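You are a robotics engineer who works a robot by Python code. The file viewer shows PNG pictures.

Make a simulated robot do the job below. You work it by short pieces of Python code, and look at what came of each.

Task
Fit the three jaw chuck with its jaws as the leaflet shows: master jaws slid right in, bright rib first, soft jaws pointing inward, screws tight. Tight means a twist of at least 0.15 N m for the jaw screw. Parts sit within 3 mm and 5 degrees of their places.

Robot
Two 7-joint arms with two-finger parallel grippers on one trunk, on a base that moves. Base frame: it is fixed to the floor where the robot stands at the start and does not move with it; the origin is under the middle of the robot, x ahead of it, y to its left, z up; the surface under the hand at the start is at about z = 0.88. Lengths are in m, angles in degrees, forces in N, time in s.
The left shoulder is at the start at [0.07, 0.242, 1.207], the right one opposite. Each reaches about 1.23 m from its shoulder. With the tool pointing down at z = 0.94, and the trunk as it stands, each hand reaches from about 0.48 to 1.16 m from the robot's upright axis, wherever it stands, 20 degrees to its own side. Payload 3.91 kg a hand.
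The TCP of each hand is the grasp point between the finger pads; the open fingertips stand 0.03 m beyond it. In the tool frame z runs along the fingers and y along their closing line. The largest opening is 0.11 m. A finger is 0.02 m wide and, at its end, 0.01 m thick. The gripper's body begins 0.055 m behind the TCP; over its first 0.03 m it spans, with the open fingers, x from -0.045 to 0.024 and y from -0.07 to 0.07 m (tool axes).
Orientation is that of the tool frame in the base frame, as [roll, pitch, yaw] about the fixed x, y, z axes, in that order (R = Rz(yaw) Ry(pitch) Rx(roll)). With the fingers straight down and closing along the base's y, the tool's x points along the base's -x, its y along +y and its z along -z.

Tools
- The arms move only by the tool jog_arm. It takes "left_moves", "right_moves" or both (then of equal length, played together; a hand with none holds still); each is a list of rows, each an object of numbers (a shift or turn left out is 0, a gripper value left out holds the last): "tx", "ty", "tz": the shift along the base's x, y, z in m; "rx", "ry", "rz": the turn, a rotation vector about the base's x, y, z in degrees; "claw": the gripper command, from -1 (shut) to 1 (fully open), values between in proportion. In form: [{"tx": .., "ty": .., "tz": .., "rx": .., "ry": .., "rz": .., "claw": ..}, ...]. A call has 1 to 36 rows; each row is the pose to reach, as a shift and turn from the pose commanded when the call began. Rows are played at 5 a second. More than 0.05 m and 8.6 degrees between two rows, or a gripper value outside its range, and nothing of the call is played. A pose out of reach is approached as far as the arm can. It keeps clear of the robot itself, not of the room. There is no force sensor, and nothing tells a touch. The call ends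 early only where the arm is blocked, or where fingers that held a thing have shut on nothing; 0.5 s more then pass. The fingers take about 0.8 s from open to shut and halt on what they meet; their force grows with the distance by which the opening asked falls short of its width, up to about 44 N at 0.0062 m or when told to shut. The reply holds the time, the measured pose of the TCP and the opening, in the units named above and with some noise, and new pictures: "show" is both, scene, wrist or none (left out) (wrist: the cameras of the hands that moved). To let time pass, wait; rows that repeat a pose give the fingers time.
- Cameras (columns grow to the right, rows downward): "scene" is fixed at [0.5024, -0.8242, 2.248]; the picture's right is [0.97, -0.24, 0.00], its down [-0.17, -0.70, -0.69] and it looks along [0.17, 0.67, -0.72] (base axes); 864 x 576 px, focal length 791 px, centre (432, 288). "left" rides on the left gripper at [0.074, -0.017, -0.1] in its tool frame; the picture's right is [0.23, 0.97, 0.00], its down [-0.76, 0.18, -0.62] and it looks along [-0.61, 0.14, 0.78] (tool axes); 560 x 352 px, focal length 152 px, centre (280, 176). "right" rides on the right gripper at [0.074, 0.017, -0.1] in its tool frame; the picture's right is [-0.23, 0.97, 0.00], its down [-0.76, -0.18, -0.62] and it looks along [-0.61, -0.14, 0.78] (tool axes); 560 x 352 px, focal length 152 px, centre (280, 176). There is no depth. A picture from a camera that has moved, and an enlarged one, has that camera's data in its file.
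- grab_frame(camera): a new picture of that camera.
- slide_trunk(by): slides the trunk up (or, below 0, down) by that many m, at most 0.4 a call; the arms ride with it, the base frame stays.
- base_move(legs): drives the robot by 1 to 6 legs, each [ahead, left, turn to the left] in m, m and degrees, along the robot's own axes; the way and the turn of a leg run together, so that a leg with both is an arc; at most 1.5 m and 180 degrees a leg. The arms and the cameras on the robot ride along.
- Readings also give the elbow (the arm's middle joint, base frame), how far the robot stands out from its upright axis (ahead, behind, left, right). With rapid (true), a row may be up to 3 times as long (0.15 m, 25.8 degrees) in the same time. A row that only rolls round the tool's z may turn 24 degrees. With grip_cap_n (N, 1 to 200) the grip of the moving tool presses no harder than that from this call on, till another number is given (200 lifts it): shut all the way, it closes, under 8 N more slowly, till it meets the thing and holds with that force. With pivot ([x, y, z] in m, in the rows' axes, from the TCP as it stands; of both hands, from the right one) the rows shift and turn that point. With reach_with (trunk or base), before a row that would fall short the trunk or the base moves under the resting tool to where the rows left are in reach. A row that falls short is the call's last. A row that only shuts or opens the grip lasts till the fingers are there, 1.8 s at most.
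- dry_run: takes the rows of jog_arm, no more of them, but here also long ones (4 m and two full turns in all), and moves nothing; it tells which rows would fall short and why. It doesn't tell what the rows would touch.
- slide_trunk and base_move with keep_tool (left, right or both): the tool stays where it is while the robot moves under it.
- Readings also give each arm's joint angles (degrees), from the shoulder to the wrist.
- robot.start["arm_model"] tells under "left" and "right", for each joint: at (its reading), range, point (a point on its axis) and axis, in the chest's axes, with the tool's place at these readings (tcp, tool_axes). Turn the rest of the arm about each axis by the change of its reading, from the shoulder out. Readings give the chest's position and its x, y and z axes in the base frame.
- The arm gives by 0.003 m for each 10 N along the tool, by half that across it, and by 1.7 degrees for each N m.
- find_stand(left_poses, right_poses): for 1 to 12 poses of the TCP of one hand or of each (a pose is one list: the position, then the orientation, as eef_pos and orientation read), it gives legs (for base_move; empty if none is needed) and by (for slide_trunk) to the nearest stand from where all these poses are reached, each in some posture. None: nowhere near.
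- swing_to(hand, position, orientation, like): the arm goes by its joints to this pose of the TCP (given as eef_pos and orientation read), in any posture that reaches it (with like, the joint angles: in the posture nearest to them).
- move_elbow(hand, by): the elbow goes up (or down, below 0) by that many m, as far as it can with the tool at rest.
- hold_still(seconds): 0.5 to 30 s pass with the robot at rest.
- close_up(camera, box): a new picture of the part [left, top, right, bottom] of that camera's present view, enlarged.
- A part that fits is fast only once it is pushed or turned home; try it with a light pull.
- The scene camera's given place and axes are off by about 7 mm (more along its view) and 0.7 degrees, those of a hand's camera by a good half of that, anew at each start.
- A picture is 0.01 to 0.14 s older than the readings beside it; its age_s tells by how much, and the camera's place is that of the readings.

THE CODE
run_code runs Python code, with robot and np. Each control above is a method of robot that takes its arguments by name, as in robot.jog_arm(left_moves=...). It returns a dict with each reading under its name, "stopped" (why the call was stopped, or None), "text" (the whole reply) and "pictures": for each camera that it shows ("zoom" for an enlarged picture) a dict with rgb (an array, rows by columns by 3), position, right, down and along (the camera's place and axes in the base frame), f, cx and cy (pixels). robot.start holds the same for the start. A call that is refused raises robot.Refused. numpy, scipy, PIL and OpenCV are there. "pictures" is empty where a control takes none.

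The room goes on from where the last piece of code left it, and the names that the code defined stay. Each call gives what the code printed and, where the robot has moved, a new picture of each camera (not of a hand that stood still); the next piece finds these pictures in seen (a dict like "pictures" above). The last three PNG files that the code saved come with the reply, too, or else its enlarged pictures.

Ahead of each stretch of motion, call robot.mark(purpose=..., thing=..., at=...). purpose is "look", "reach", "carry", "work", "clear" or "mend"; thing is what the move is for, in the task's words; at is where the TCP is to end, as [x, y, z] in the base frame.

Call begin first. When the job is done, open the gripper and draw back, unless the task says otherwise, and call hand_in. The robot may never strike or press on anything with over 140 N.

Request:
begin()

```text
The code runs in /workdir/runs/start0.
time_s: 0.0
left_eef_pos: [0.6424, 0.4816, 1.216]
left_orientation: [180.0, 0.0, -179.9]
left_opening: 0.1098
left_joint angles: [79.9, 71.7, -54.1, 112.2, 97.0, -115.2, 41.1]
left_elbow: [0.2663, 0.7466, 1.1976]
right_eef_pos: [0.729, -0.1241, 1.2328]
right_orientation: [-179.9, 0.0, 180.0]
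right_opening: 0.1102
right_joint angles: [88.4, 36.3, -62.9, 105.0, -84.7, 115.3, -110.5]
right_elbow: [0.5246, -0.535, 1.2075]
trunk travel left (down, up): [-0.652, 0.288]
robot x, y, heading: [0.0008, -0.0035, 0.1]
stands out: [0.789, 0.27, 0.841, 0.627]
chest position: [0.0111, 0.0022, 1.2067]
chest axes: [[1.0, 0.0, -0.009], [0.0, 1.0, -0.0023], [0.009, 0.0023, 1.0]]
at 0 s; pictures: scene, right, left
```

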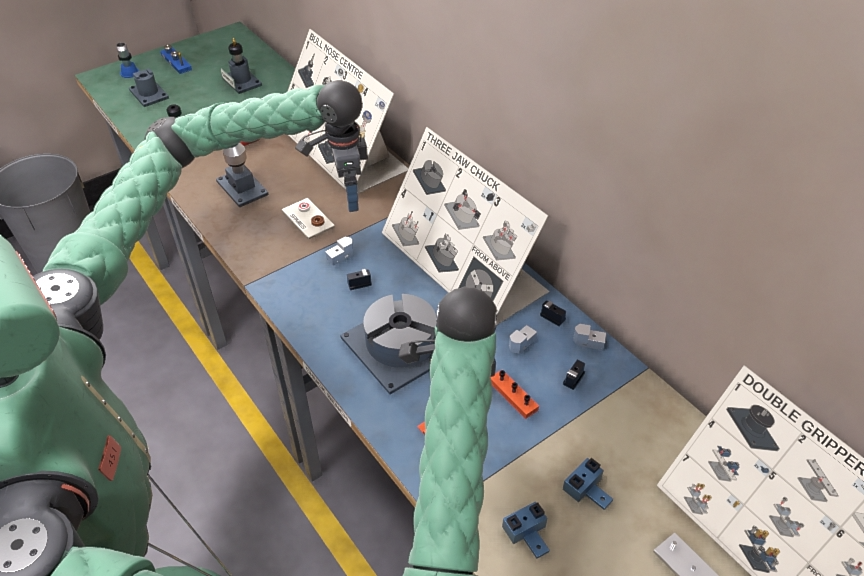

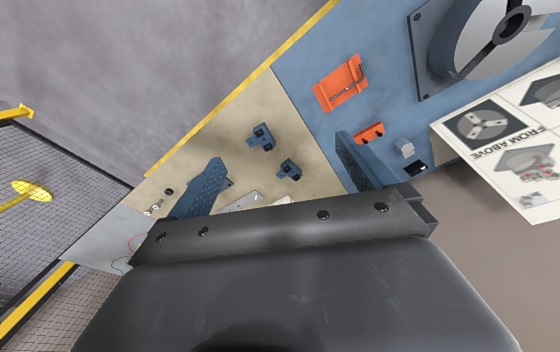

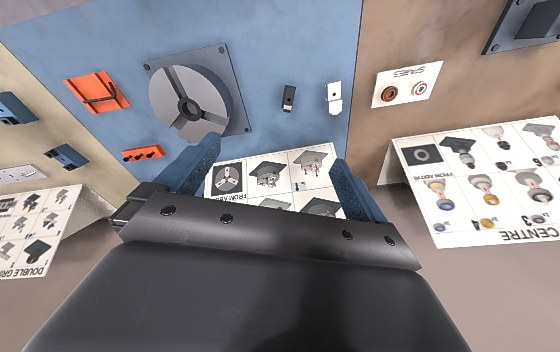

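```python
from PIL import Image
import os
print(robot.start.keys())
def save(p,name,scale=1):
    im=Image.fromarray(p['rgb'])
    if scale!=1: im=im.resize((int(im.width*scale),int(im.height*scale)),Image.LANCZOS)
    im.save(name)
r=robot.close_up(camera='scene',box=[375,120,555,320]); z1=r['pictures']['zoom']; save(z1,'a.png'); print(z1['rgb'].shape, {k:v for k,v in z1.items() if k!='rgb'}); print(r['text'])
r=robot.close_up(camera='scene',box=[310,220,460,400]); z2=r['pictures']['zoom']; save(z2,'b.png')
r=robot.close_up(camera='scene',box=[475,285,625,425]); z3=r['pictures']['zoom']; save(z3,'c.png')
```

```text
dict_keys(['stopped', 'text', 'time_s', 'left_eef_pos', 'left_orientation', 'left_opening', 'left_joint angles', 'left_elbow', 'right_eef_pos', 'right_orientation', 'right_opening', 'right_joint angles', 'right_elbow', 'trunk travel left (down, up)', 'robot x, y, heading', 'stands out', 'chest position', 'chest axes', 'pictures', 'arm_model'])
(576, 864, 3) {'position': array([ 0.5024, -0.8242,  2.248 ]), 'right': array([ 0.9705, -0.2409,  0.    ]), 'down': array([-0.1745, -0.7031, -0.6894]), 'along': array([ 0.1661,  0.669 , -0.7244]), 'f': 2278.9, 'cx': 337.0, 'cy': 483.8, 'age_s': 0.03}
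2.88 times; it has an f, cx and cy of its own
at 0 s; pictures: a.png, b.png, c.png
```

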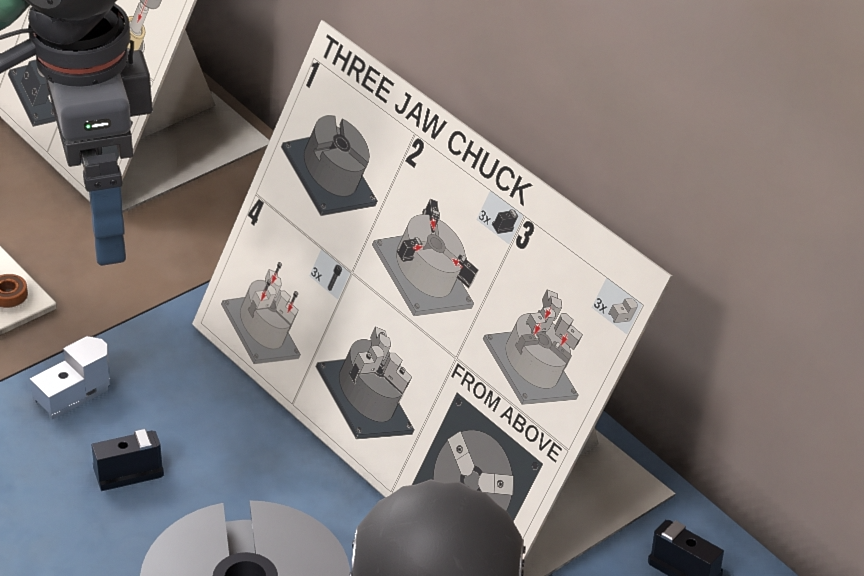

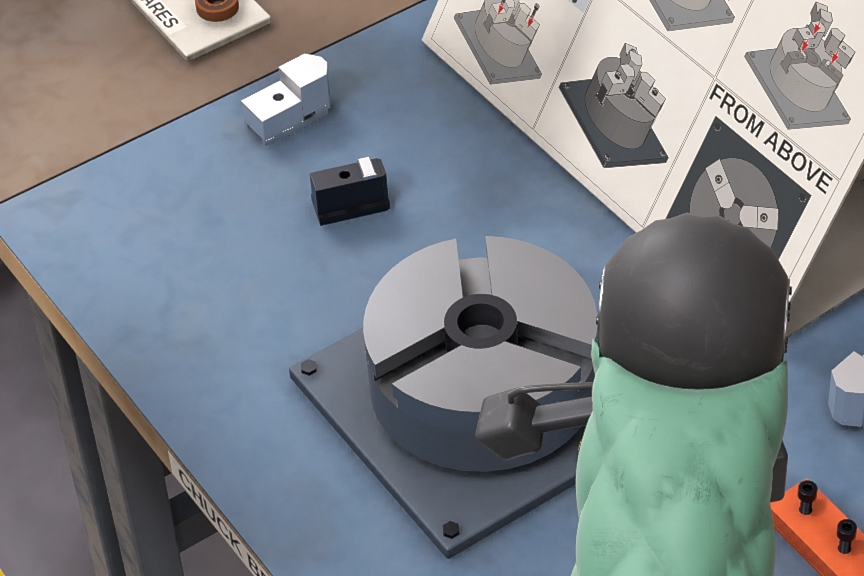

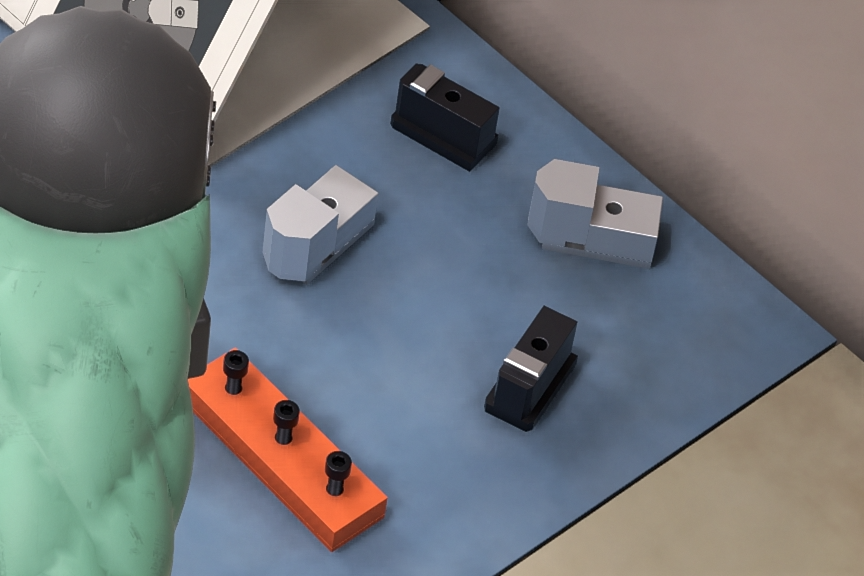

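```python
def zoom(cam,box,name=None,scale=1):
    r=robot.close_up(camera=cam,box=[int(b) for b in box]); z=r['pictures']['zoom']
    if name: save(z,name,scale)
    return z
za=zoom('scene',[435,180,535,265],'a.png',1.5)
zb=zoom('scene',[385,195,475,280],'b.png',1.5)
zc=zoom('right',[440,85,560,200],'c.png',1.5)
print(za['f'],zb['f'],zc['f'])
print(robot.start['arm_model'])
```

```text
5362.0 5362.0 466.7
{'left': {'at': [79.9, 71.71, -54.07, 112.21, 97.0, -115.24, 41.06], 'range': [[-66.0, 170.0], [-23.0, 147.0], [-147.0, 147.0], [2.0, 144.0], [-164.0, 164.0], [-115.0, 115.0], [-172.0, 172.0]], 'point': [[0.0591, 0.1531, 0.0016], [0.0591, 0.2398, 0.0018], [0.1093, 0.3938, -0.0063], [0.2582, 0.7438, -0.0085], [0.3888, 0.6778, 0.0656], [0.618, 0.4758, 0.2135], [0.6189, 0.476, 0.1585]], 'axis': [[0.0, -1.0, -0.0023], [0.1664, -0.0022, 0.986], [-0.3094, -0.9496, 0.0501], [0.4147, -0.1821, -0.8916], [-0.6753, 0.5951, -0.4356], [-0.6559, -0.7547, -0.0142], [-0.0172, -0.0039, 0.9998]], 'slides': [False, False, False, False, False, False, False], 'tcp': [0.6212, 0.4765, 0.0236], 'tool_axes': [[-0.9999, -0.0009, -0.0172], [-0.001, 1.0, 0.0039], [0.0172, 0.0039, -0.9998]]}, 'right': {'at': [88.35, 36.26, -62.94, 104.95, -84.69, 115.3, -110.53], 'range': [[-66.0, 170.0], [-23.0, 147.0], [-147.0, 147.0], [2.0, 144.0], [-164.0, 164.0], [-115.0, 115.0], [-172.0, 172.0]], 'point': [[0.0592, -0.1586, 0.0009], [0.0592, -0.2452, 0.0007], [0.1899, -0.3412, -0.0021], [0.515, -0.5385, 0.0079], [0.5985, -0.4178, 0.0811], [0.7036, -0.1308, 0.2289], [0.7045, -0.1307, 0.1739]], 'axis': [[0.0, -1.0, -0.0023], [-0.0198, 0.0023, -0.9998], [0.8062, -0.5915, -0.0173], [-0.2514, -0.3688, 0.8949], [0.3095, 0.8454, 0.4354], [-0.9364, 0.3506, -0.015], [0.0172, 0.003, -0.9998]], 'slides': [False, False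, False, False, False, False, False], 'tcp': [0.7068, -0.1303, 0.0389], 'tool_axes': [[-0.9999, 0.0, -0.0172], [-0.0001, 1.0, 0.003], [0.0172, 0.003, -0.9998]]}}
at 0 s; pictures: a.png, b.png, c.png
```

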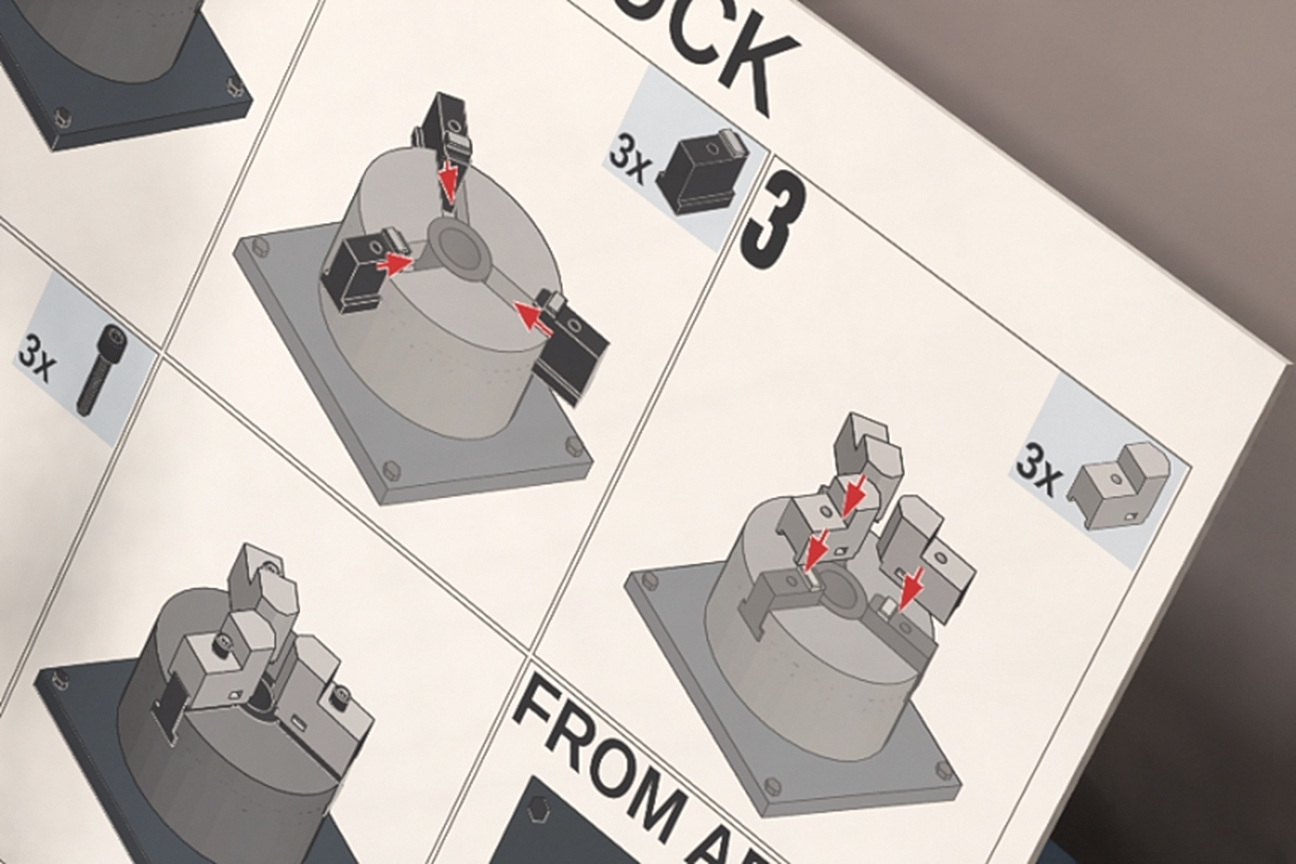

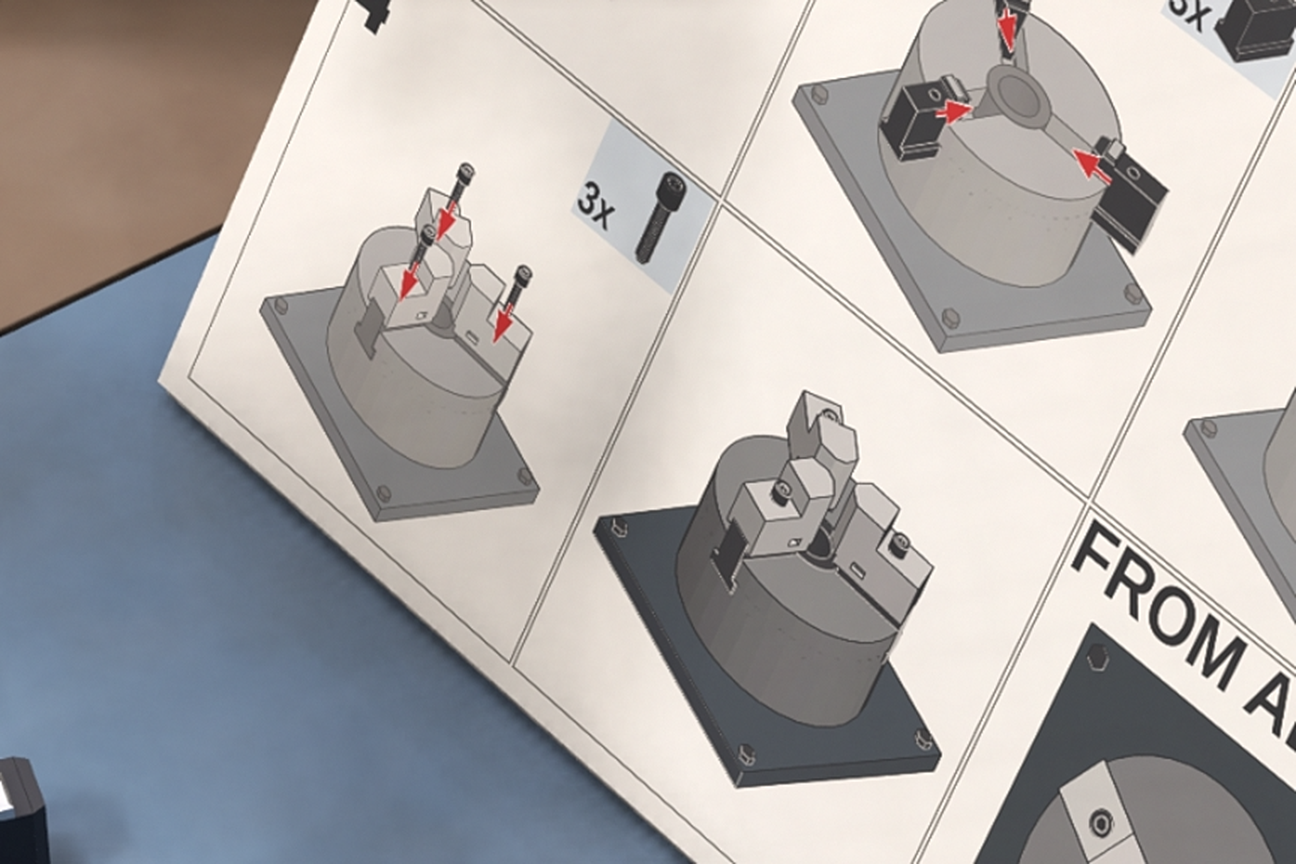

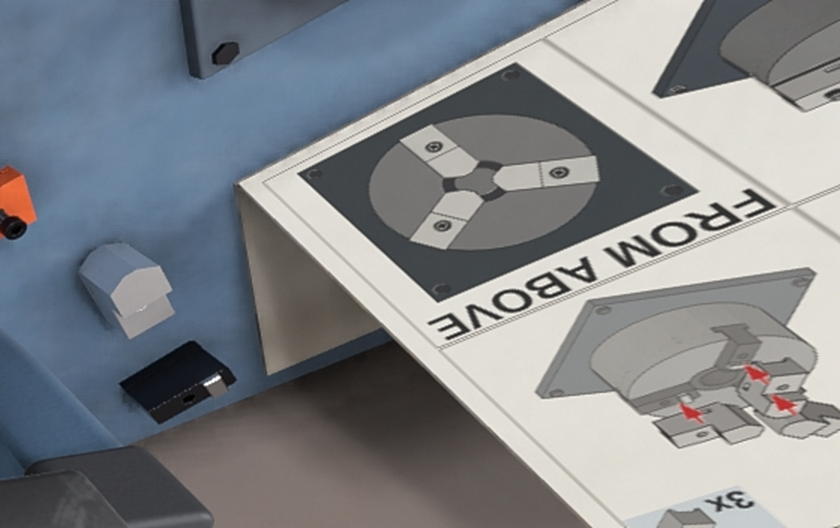

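```python
za=zoom('right',[295,45,395,125],'a.png',2)
zb=zoom('left',[135,35,265,150],'b.png',2)
zc=zoom('right',[400,0,560,105],'c.png',2)
print(za['f'],zb['f'],zc['f'])
for k,p in robot.start['pictures'].items(): print(k,{a:b for a,b in p.items() if a!='rgb'})
```

```text
670.9 466.7 511.2
scene {'position': array([ 0.5024, -0.8242,  2.248 ]), 'right': array([ 0.9705, -0.2409,  0.    ]), 'down': array([-0.1745, -0.7031, -0.6894]), 'along': array([ 0.1661,  0.669 , -0.7244]), 'f': 791.3, 'cx': 432.0, 'cy': 288.0, 'age_s': 0.03}
right {'position': array([ 0.6562, -0.107 ,  1.3332]), 'right': array([ 0.2274,  0.9738, -0.0031]), 'down': array([ 0.7623, -0.176 ,  0.6228]), 'along': array([ 0.6059, -0.144 , -0.7824]), 'f': 152.5, 'cx': 280.0, 'cy': 176.0, 'age_s': 0.034}
left {'position': array([0.5701, 0.4643, 1.3155]), 'right': array([-0.2279,  0.9737, -0.0012]), 'down': array([0.7623, 0.1792, 0.6219]), 'along': array([ 0.6057,  0.1408, -0.7831]), 'f': 152.5, 'cx': 280.0, 'cy': 176.0, 'age_s': 0.023}
at 0 s; pictures: a.png, b.png, c.png
```

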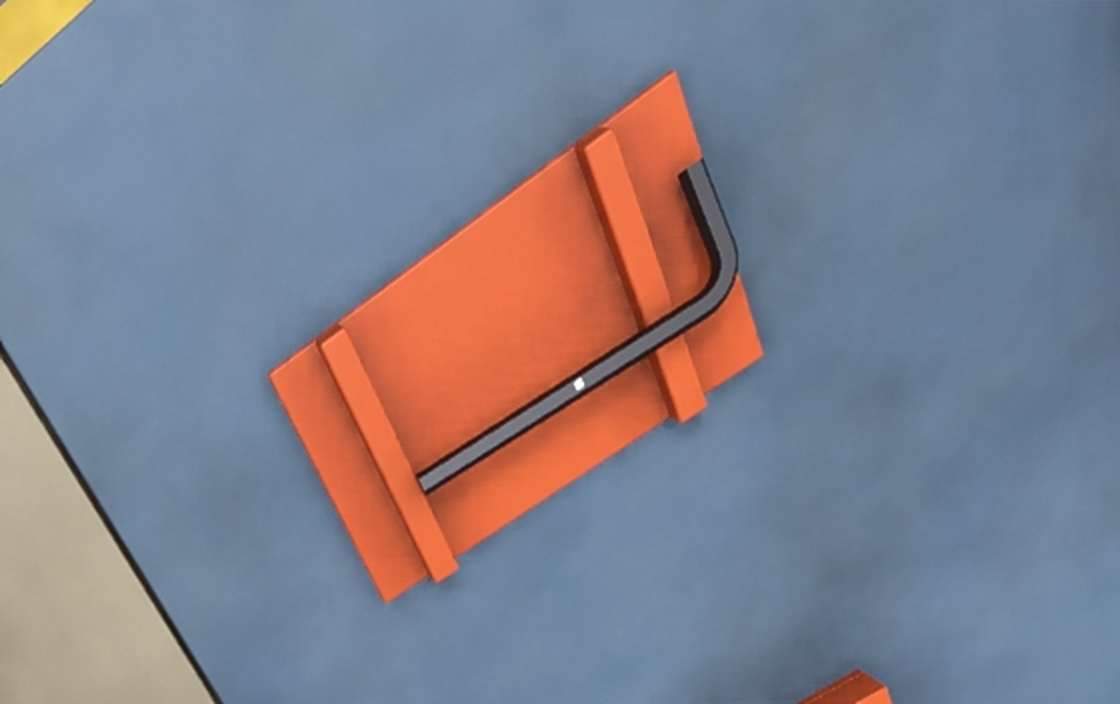

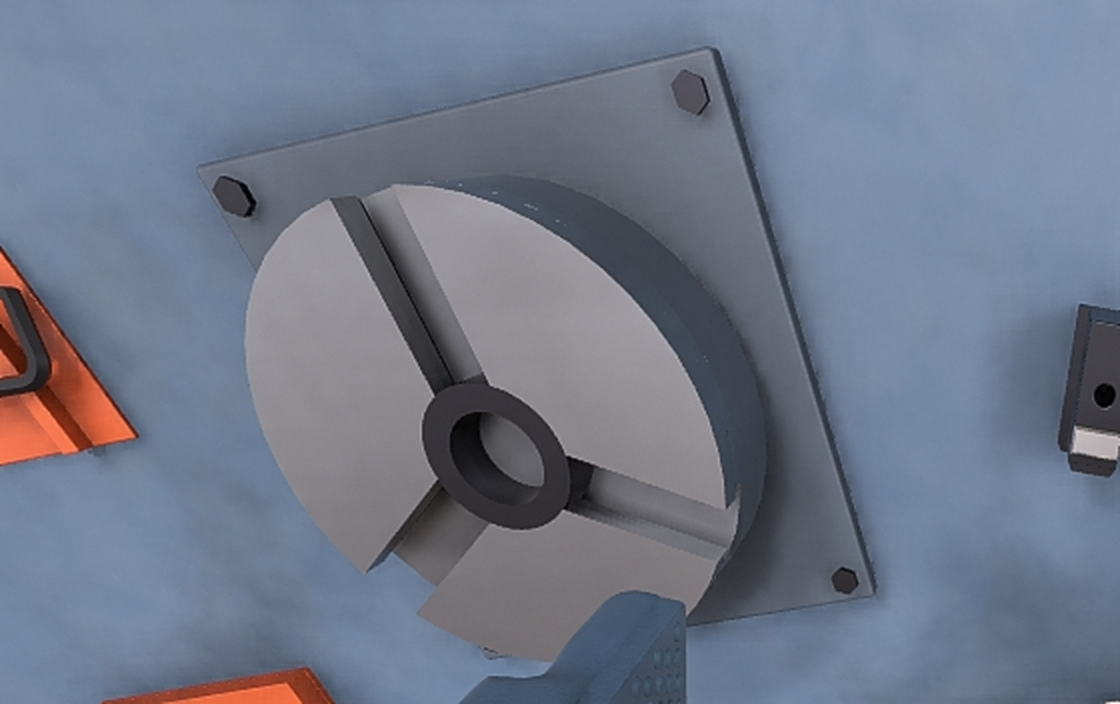

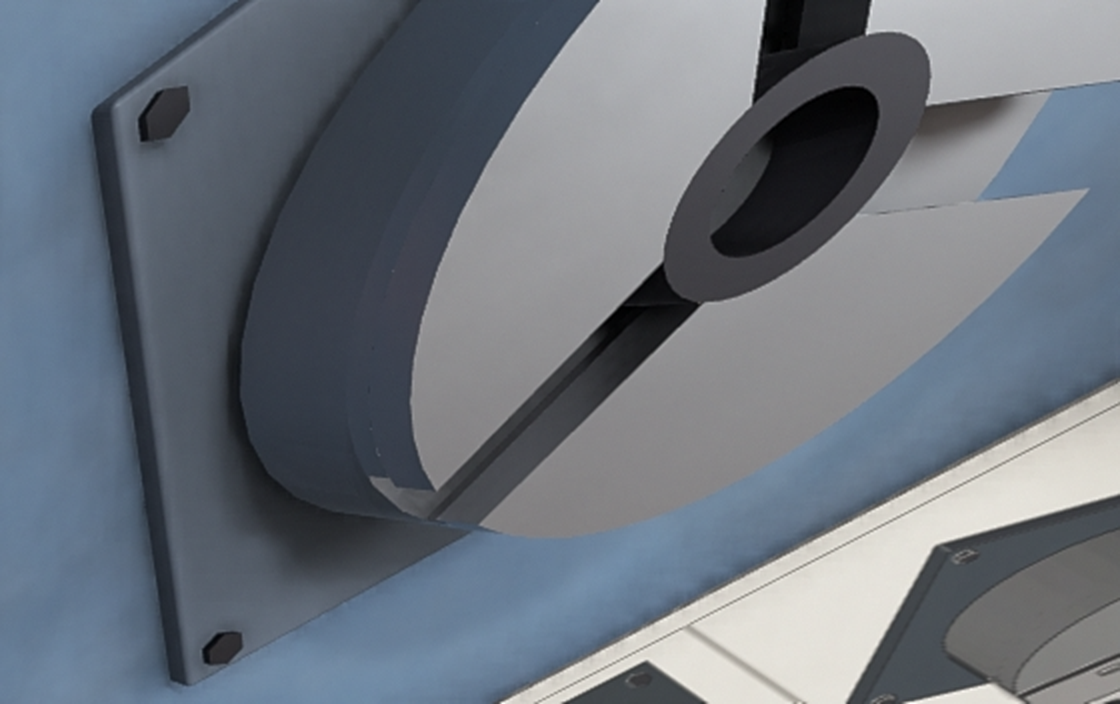

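```python
import time, pickle, cv2
from scipy.spatial.transform import Rotation as Rot
from scipy.optimize import least_squares
np.set_printoptions(precision=4,suppress=True,linewidth=160)
def camR(p): return np.array([p['right'],p['down'],p['along']]).T
def ray0(p,u,v):
    d=camR(p)@np.array([(u-p['cx'])/p['f'],(v-p['cy'])/p['f'],1.]); return np.array(p['position']),d/np.linalg.norm(d)
def onz0(p,u,v,z):
    o,d=ray0(p,u,v); return o+d*(z-o[2])/d[2]
S=robot.start['pictures']
for n,(u,v) in dict(chuck=(400,320),mA=(359,279),sA=(339,249),mB=(553,311),sB=(523,339),sC=(590,337),mC=(574,374),scr=(514,392)).items():
    print(n,onz0(S['scene'],u,v,0.95 if n=='chuck' else 0.895))
r=robot.grab_frame(camera='left'); print(r.keys()); print(r['text'])
r=robot.close_up(camera='left',box=[270,70,363,128]); print(r.keys()); print(r['text']); 
Z={}
Z['L_A']=r['pictures']['zoom']; save(Z['L_A'],'a.png',2)
Z['S_A']=zoom('scene',[290,215,434,311],'b.png',1.5)
Z['S_ch']=zoom('scene',[330,290,474,386],'c.png',1.5)
```

```text
chuck [0.7091 0.2979 0.95  ]
mA [0.6507 0.4961 0.895 ]
sA [0.6212 0.6102 0.895 ]
mB [1.0648 0.2876 0.895 ]
sB [0.9713 0.2246 0.895 ]
sC [1.1181 0.1942 0.895 ]
mC [1.0462 0.1057 0.895 ]
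scr [0.907  0.0916 0.895 ]
dict_keys(['stopped', 'text', 'taken', 'pictures'])
taken
dict_keys(['stopped', 'text', '6.02 times; it has an f, cx and cy of its own', 'pictures'])
6.02 times; it has an f, cx and cy of its own
at 0 s; pictures: a.png, b.png, c.png
```

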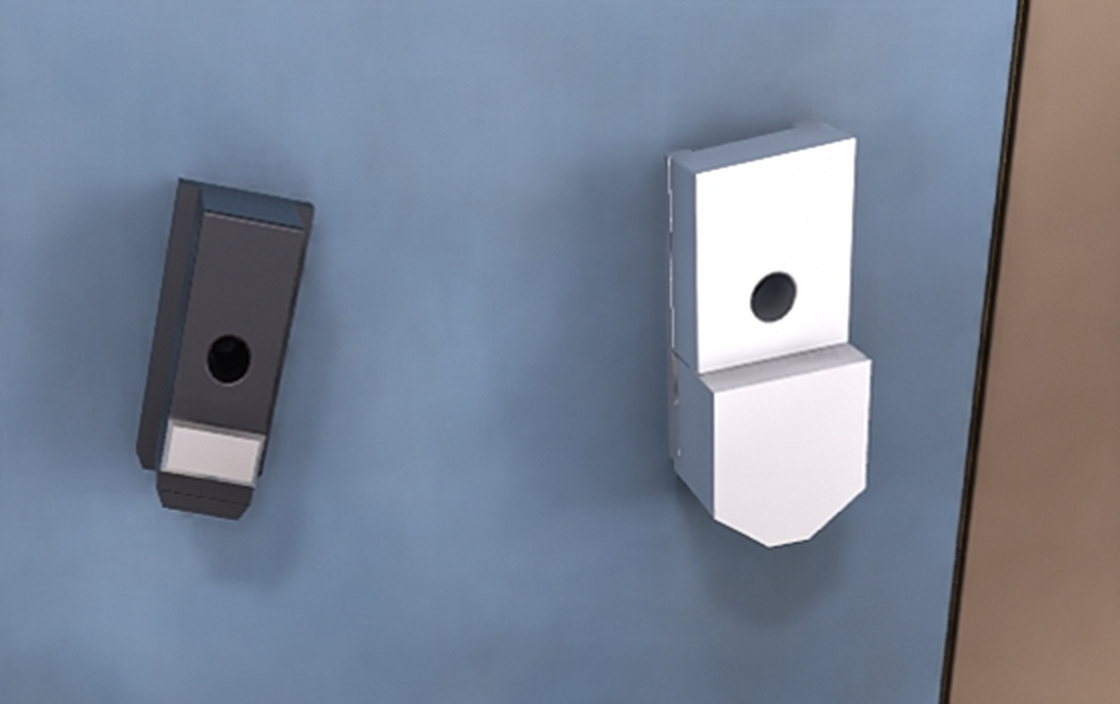

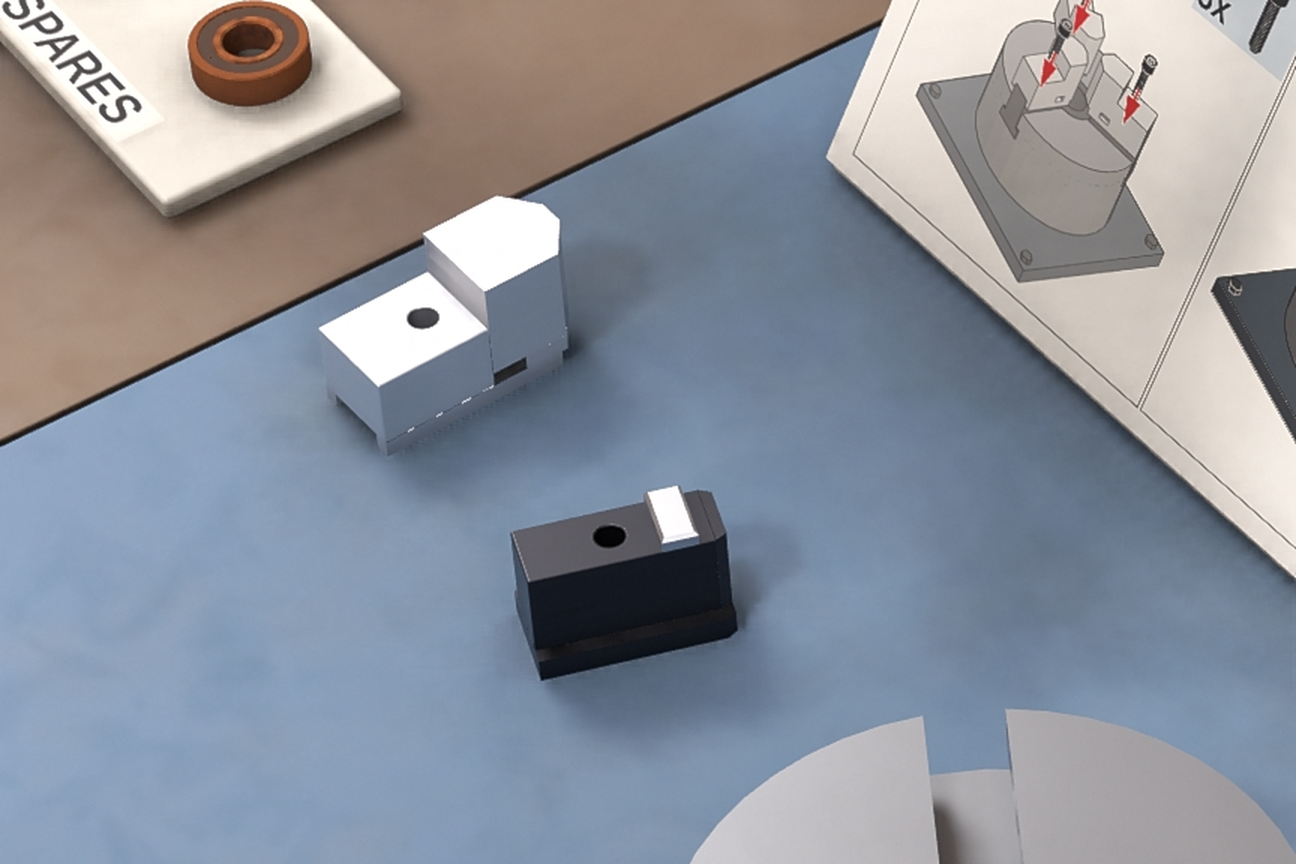

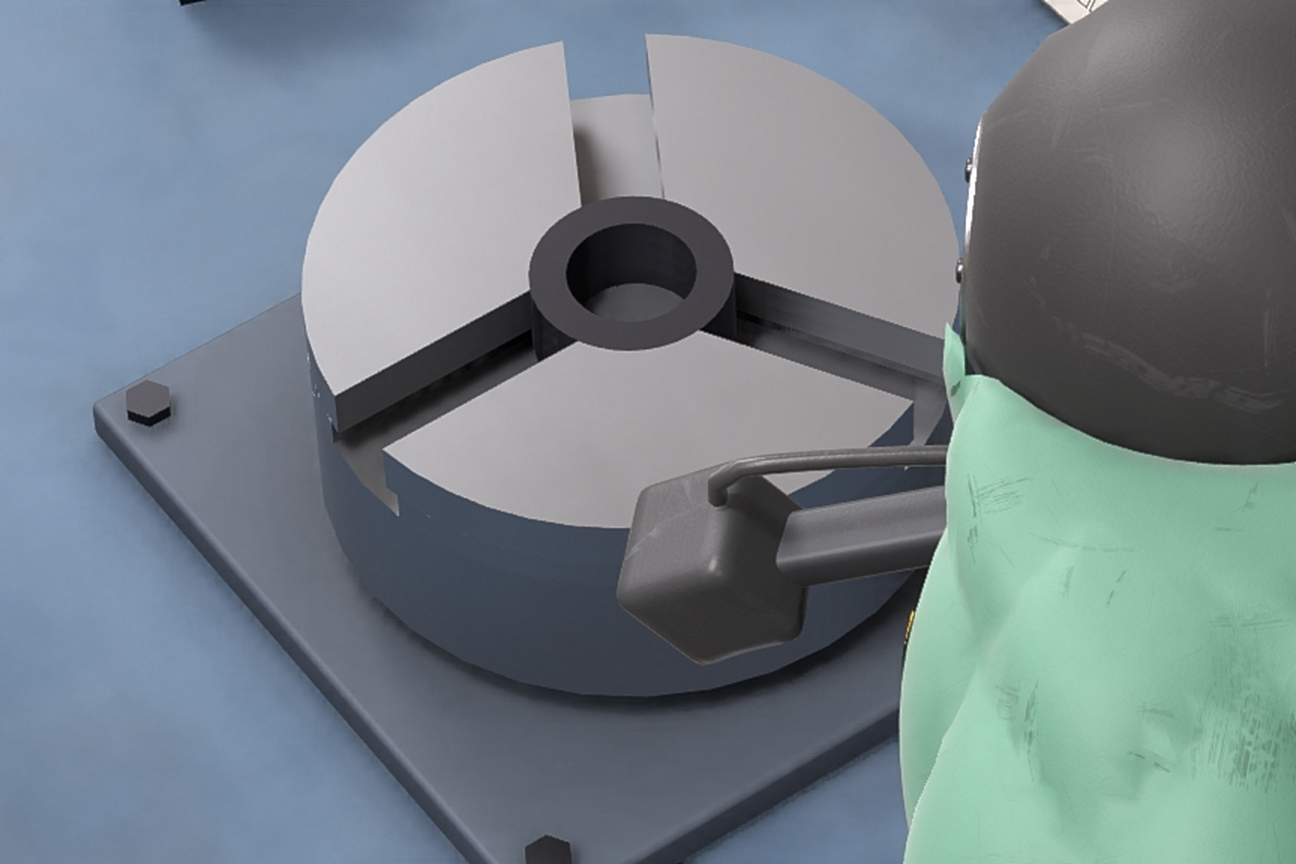

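```python
Z['L_ch']=zb; Z['R_ch']=zc; Z['R_key']=za; Z['S_B']=z3; Z['S_leaf']=z1; Z['S_ch0']=z2
CAM=dict(L='left',R='right',S='scene')
def campose(p,c):
    R=camR(p); U,_,Vt=np.linalg.svd(R); R=U@Vt
    return np.array(p['position'])+R@c[:3], R@Rot.from_rotvec(c[3:6]).as_matrix()
def proj(p,c,X):
    o,R=campose(p,c); q=(np.atleast_2d(X)-o)@R
    return np.c_[p['cx']+p['f']*q[:,0]/q[:,2],p['cy']+p['f']*q[:,1]/q[:,2]]
def ray(p,c,u,v):
    o,R=campose(p,c); d=R@np.array([(u-p['cx'])/p['f'],(v-p['cy'])/p['f'],1.]); return o,d/np.linalg.norm(d)
def onz(p,c,u,v,z):
    o,d=ray(p,c,u,v); return o+d*(z-o[2])/d[2]
def tri(rays):
    A=np.zeros((3,3));b=np.zeros(3)
    for o,d in rays:
        M=np.eye(3)-np.outer(d,d);A+=M;b+=M@o
    return np.linalg.solve(A,b)
obs=[]
def add(v,s,**k):
    for n,(a,b) in k.items(): obs.append((v,n,a/s,b/s))
add('L_A',2,mh=(229,359),mr_m=(205,211),mr_p=(303,231),sh=(773,297),sl_m=(696,174),sl_p=(855,139),sr_m=(715,392),sr_p=(871,360),ss_m=(715,518),ss_p=(866,487),sn_m=(770,546),sn_p=(809,539),mf_m=(179,179),sb_m=(666,155))
add('S_A',1.5,mh=(609,536),mr_p=(511,533),mr_m=(527,581),mf_m=(542,680),sh=(422,318),sl_p=(319,328),sl_m=(380,385),sr_p=(424,234),sr_m=(485,291),ss_p=(497,195),ss_m=(559,253),sn_p=(544,205),sn_m=(559,220),sb_m=(388,455))
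add('S_ch',1.5,c1l=(563,41),c1r=(646,34),c2p=(335,397),c2m=(384,449),c3n=(913,401),hub=(631.5,272.5),b1=(148,397))
add('L_ch',2,c2m=(330,198),c2p=(393,185),c1l=(726,508),c1r=(718,560),c3n=(366,573),c3f=(417,613),hub=(496,457),b1=(688,92),b2=(231,196))
add('R_ch',2,c3n=(437,490),c3f=(480,527),c1r=(1089,188),hub=(794,172),b2=(168,111))
add('S_ch0',1,b2=(451,528))
names=sorted(set(o[1] for o in obs)); zero=np.zeros(6)
X0=np.array([tri([ray(Z[v],zero,a,b) for v,m,a,b in obs if m==n]) for n in names])
def res(x):
    C=dict(S=x[:6],L=x[6:12],R=x[12:18]); X=x[18:].reshape(-1,3); r=[]
    for v,n,a,b in obs: r+=list((proj(Z[v],C[v[0]],X[names.index(n)])[0]-[a,b])/0.7)
    r+=list(C['S']/np.r_[.005,.005,.01,[.008]*3]); r+=list(C['L']/np.r_[[.003]*3,[.005]*3]); r+=list(C['R']/np.r_[[.003]*3,[.005]*3])
    return np.array(r)
s=least_squares(res,np.r_[np.zeros(18),X0.ravel()],x_scale=0.01)
C=dict(S=s.x[:6],L=s.x[6:12],R=s.x[12:18]); print(C, np.sqrt(np.mean(s.fun**2)))
P=dict(zip(names,s.x[18:].reshape(-1,3)))
for n in names: print(n,P[n])
for n,(u,v) in dict(leafBL=(192,323),standR=(676,493)).items(): print(n,onz(z1,C['S'],u,v,0.88))
for n,(u,v) in dict(tabFL=(246,286),tabBR=(648,368),tabF=(415,500)).items(): print(n,onz(S['scene'],C['S'],u,v,0.88))
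```

```text
{'S': array([ 0.0023, -0.0001, -0.0086,  0.003 , -0.0016,  0.0021]), 'L': array([-0.0016,  0.0001, -0.0008, -0.0023, -0.0059, -0.0005]), 'R': array([ 0.0022, -0.0017,  0.0002,  0.0008,  0.0018, -0.0003])} 0.3420576264268453
b1 [0.5918 0.3369 0.8993]
b2 [0.6595 0.1737 0.8995]
c1l [0.7072 0.3693 0.9656]
c1r [0.7278 0.3666 0.9656]
c2m [0.6387 0.2496 0.9664]
c2p [0.6307 0.2689 0.9657]
c3f [0.7766 0.2504 0.9665]
c3n [0.7634 0.234  0.966 ]
hub [0.707  0.2892 0.9669]
mf_m [0.6248 0.4848 0.8819]
mh [0.6483 0.5004 0.9154]
mr_m [0.6245 0.4892 0.9154]
mr_p [0.6235 0.5084 0.9148]
sb_m [0.5986 0.5803 0.8809]
sh [0.6145 0.6036 0.9077]
sl_m [0.5986 0.5799 0.908 ]
sl_p [0.5863 0.6071 0.9071]
sn_m [0.6561 0.6188 0.9212]
sn_p [0.6532 0.6262 0.9208]
sr_m [0.6314 0.5951 0.9216]
sr_p [0.6191 0.6227 0.9208]
ss_m [0.6536 0.6052 0.9216]
ss_p [0.641  0.6327 0.9215]
leafBL [0.7395 0.6722 0.88  ]
standR [1.088  0.3681 0.88  ]
tabFL [0.3838 0.563  0.88  ]
tabBR [1.2176 0.0964 0.88  ]
tabF [ 0.6502 -0.09    0.88  ]
at 0 s; pictures: none, as the robot has not moved
```

```python
def zavg(cam,box,n=3):
    zs=[zoom(cam,box) for _ in range(n)]
    z=dict(zs[0]); z['rgb']=np.mean([q['rgb'].astype(np.float32) for q in zs],0).round().astype(np.uint8)
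    for k in ['position','right','down','along']: z[k]=np.mean([q[k] for q in zs],0)
    z['sd']=np.std([q['position'] for q in zs],0); z['cam']=cam
    return z
def crop(p,box,scale,gamma=1.0):
    a=p['rgb'][box[1]:box[3],box[0]:box[2]].astype(np.float32)/255
    a=(a**gamma*255).astype(np.uint8)
    return cv2.resize(a,None,fx=scale,fy=scale,interpolation=cv2.INTER_CUBIC)
def sv(a,n): Image.fromarray(a).save(n)
Z['S_A']=zavg('scene',[290,215,434,311],4)
Z['S_B']=zavg('scene',[480,296,624,392],4)
Z['S_scr']=zavg('scene',[460,340,604,436],4)
t=zavg('left',[270,70,363,128],4); print(t['sd']); Z['L_A']=t
sv(np.hstack([crop(Z['S_A'],[330,310,500,470],4,0.5),crop(Z['S_B'],[480,380,650,540],4,0.5)]),'a.png')
sv(crop(Z['S_B'],[150,0,800,360],2,0.6),'b.png')
sv(np.hstack([crop(Z['S_A'],[200,120,390,320],4,1),crop(Z['S_scr'],[210,170,370,370],4,0.5)]),'c.png')
```

```text
[0. 0. 0.]
at 0 s; pictures: a.png, b.png, c.png
```

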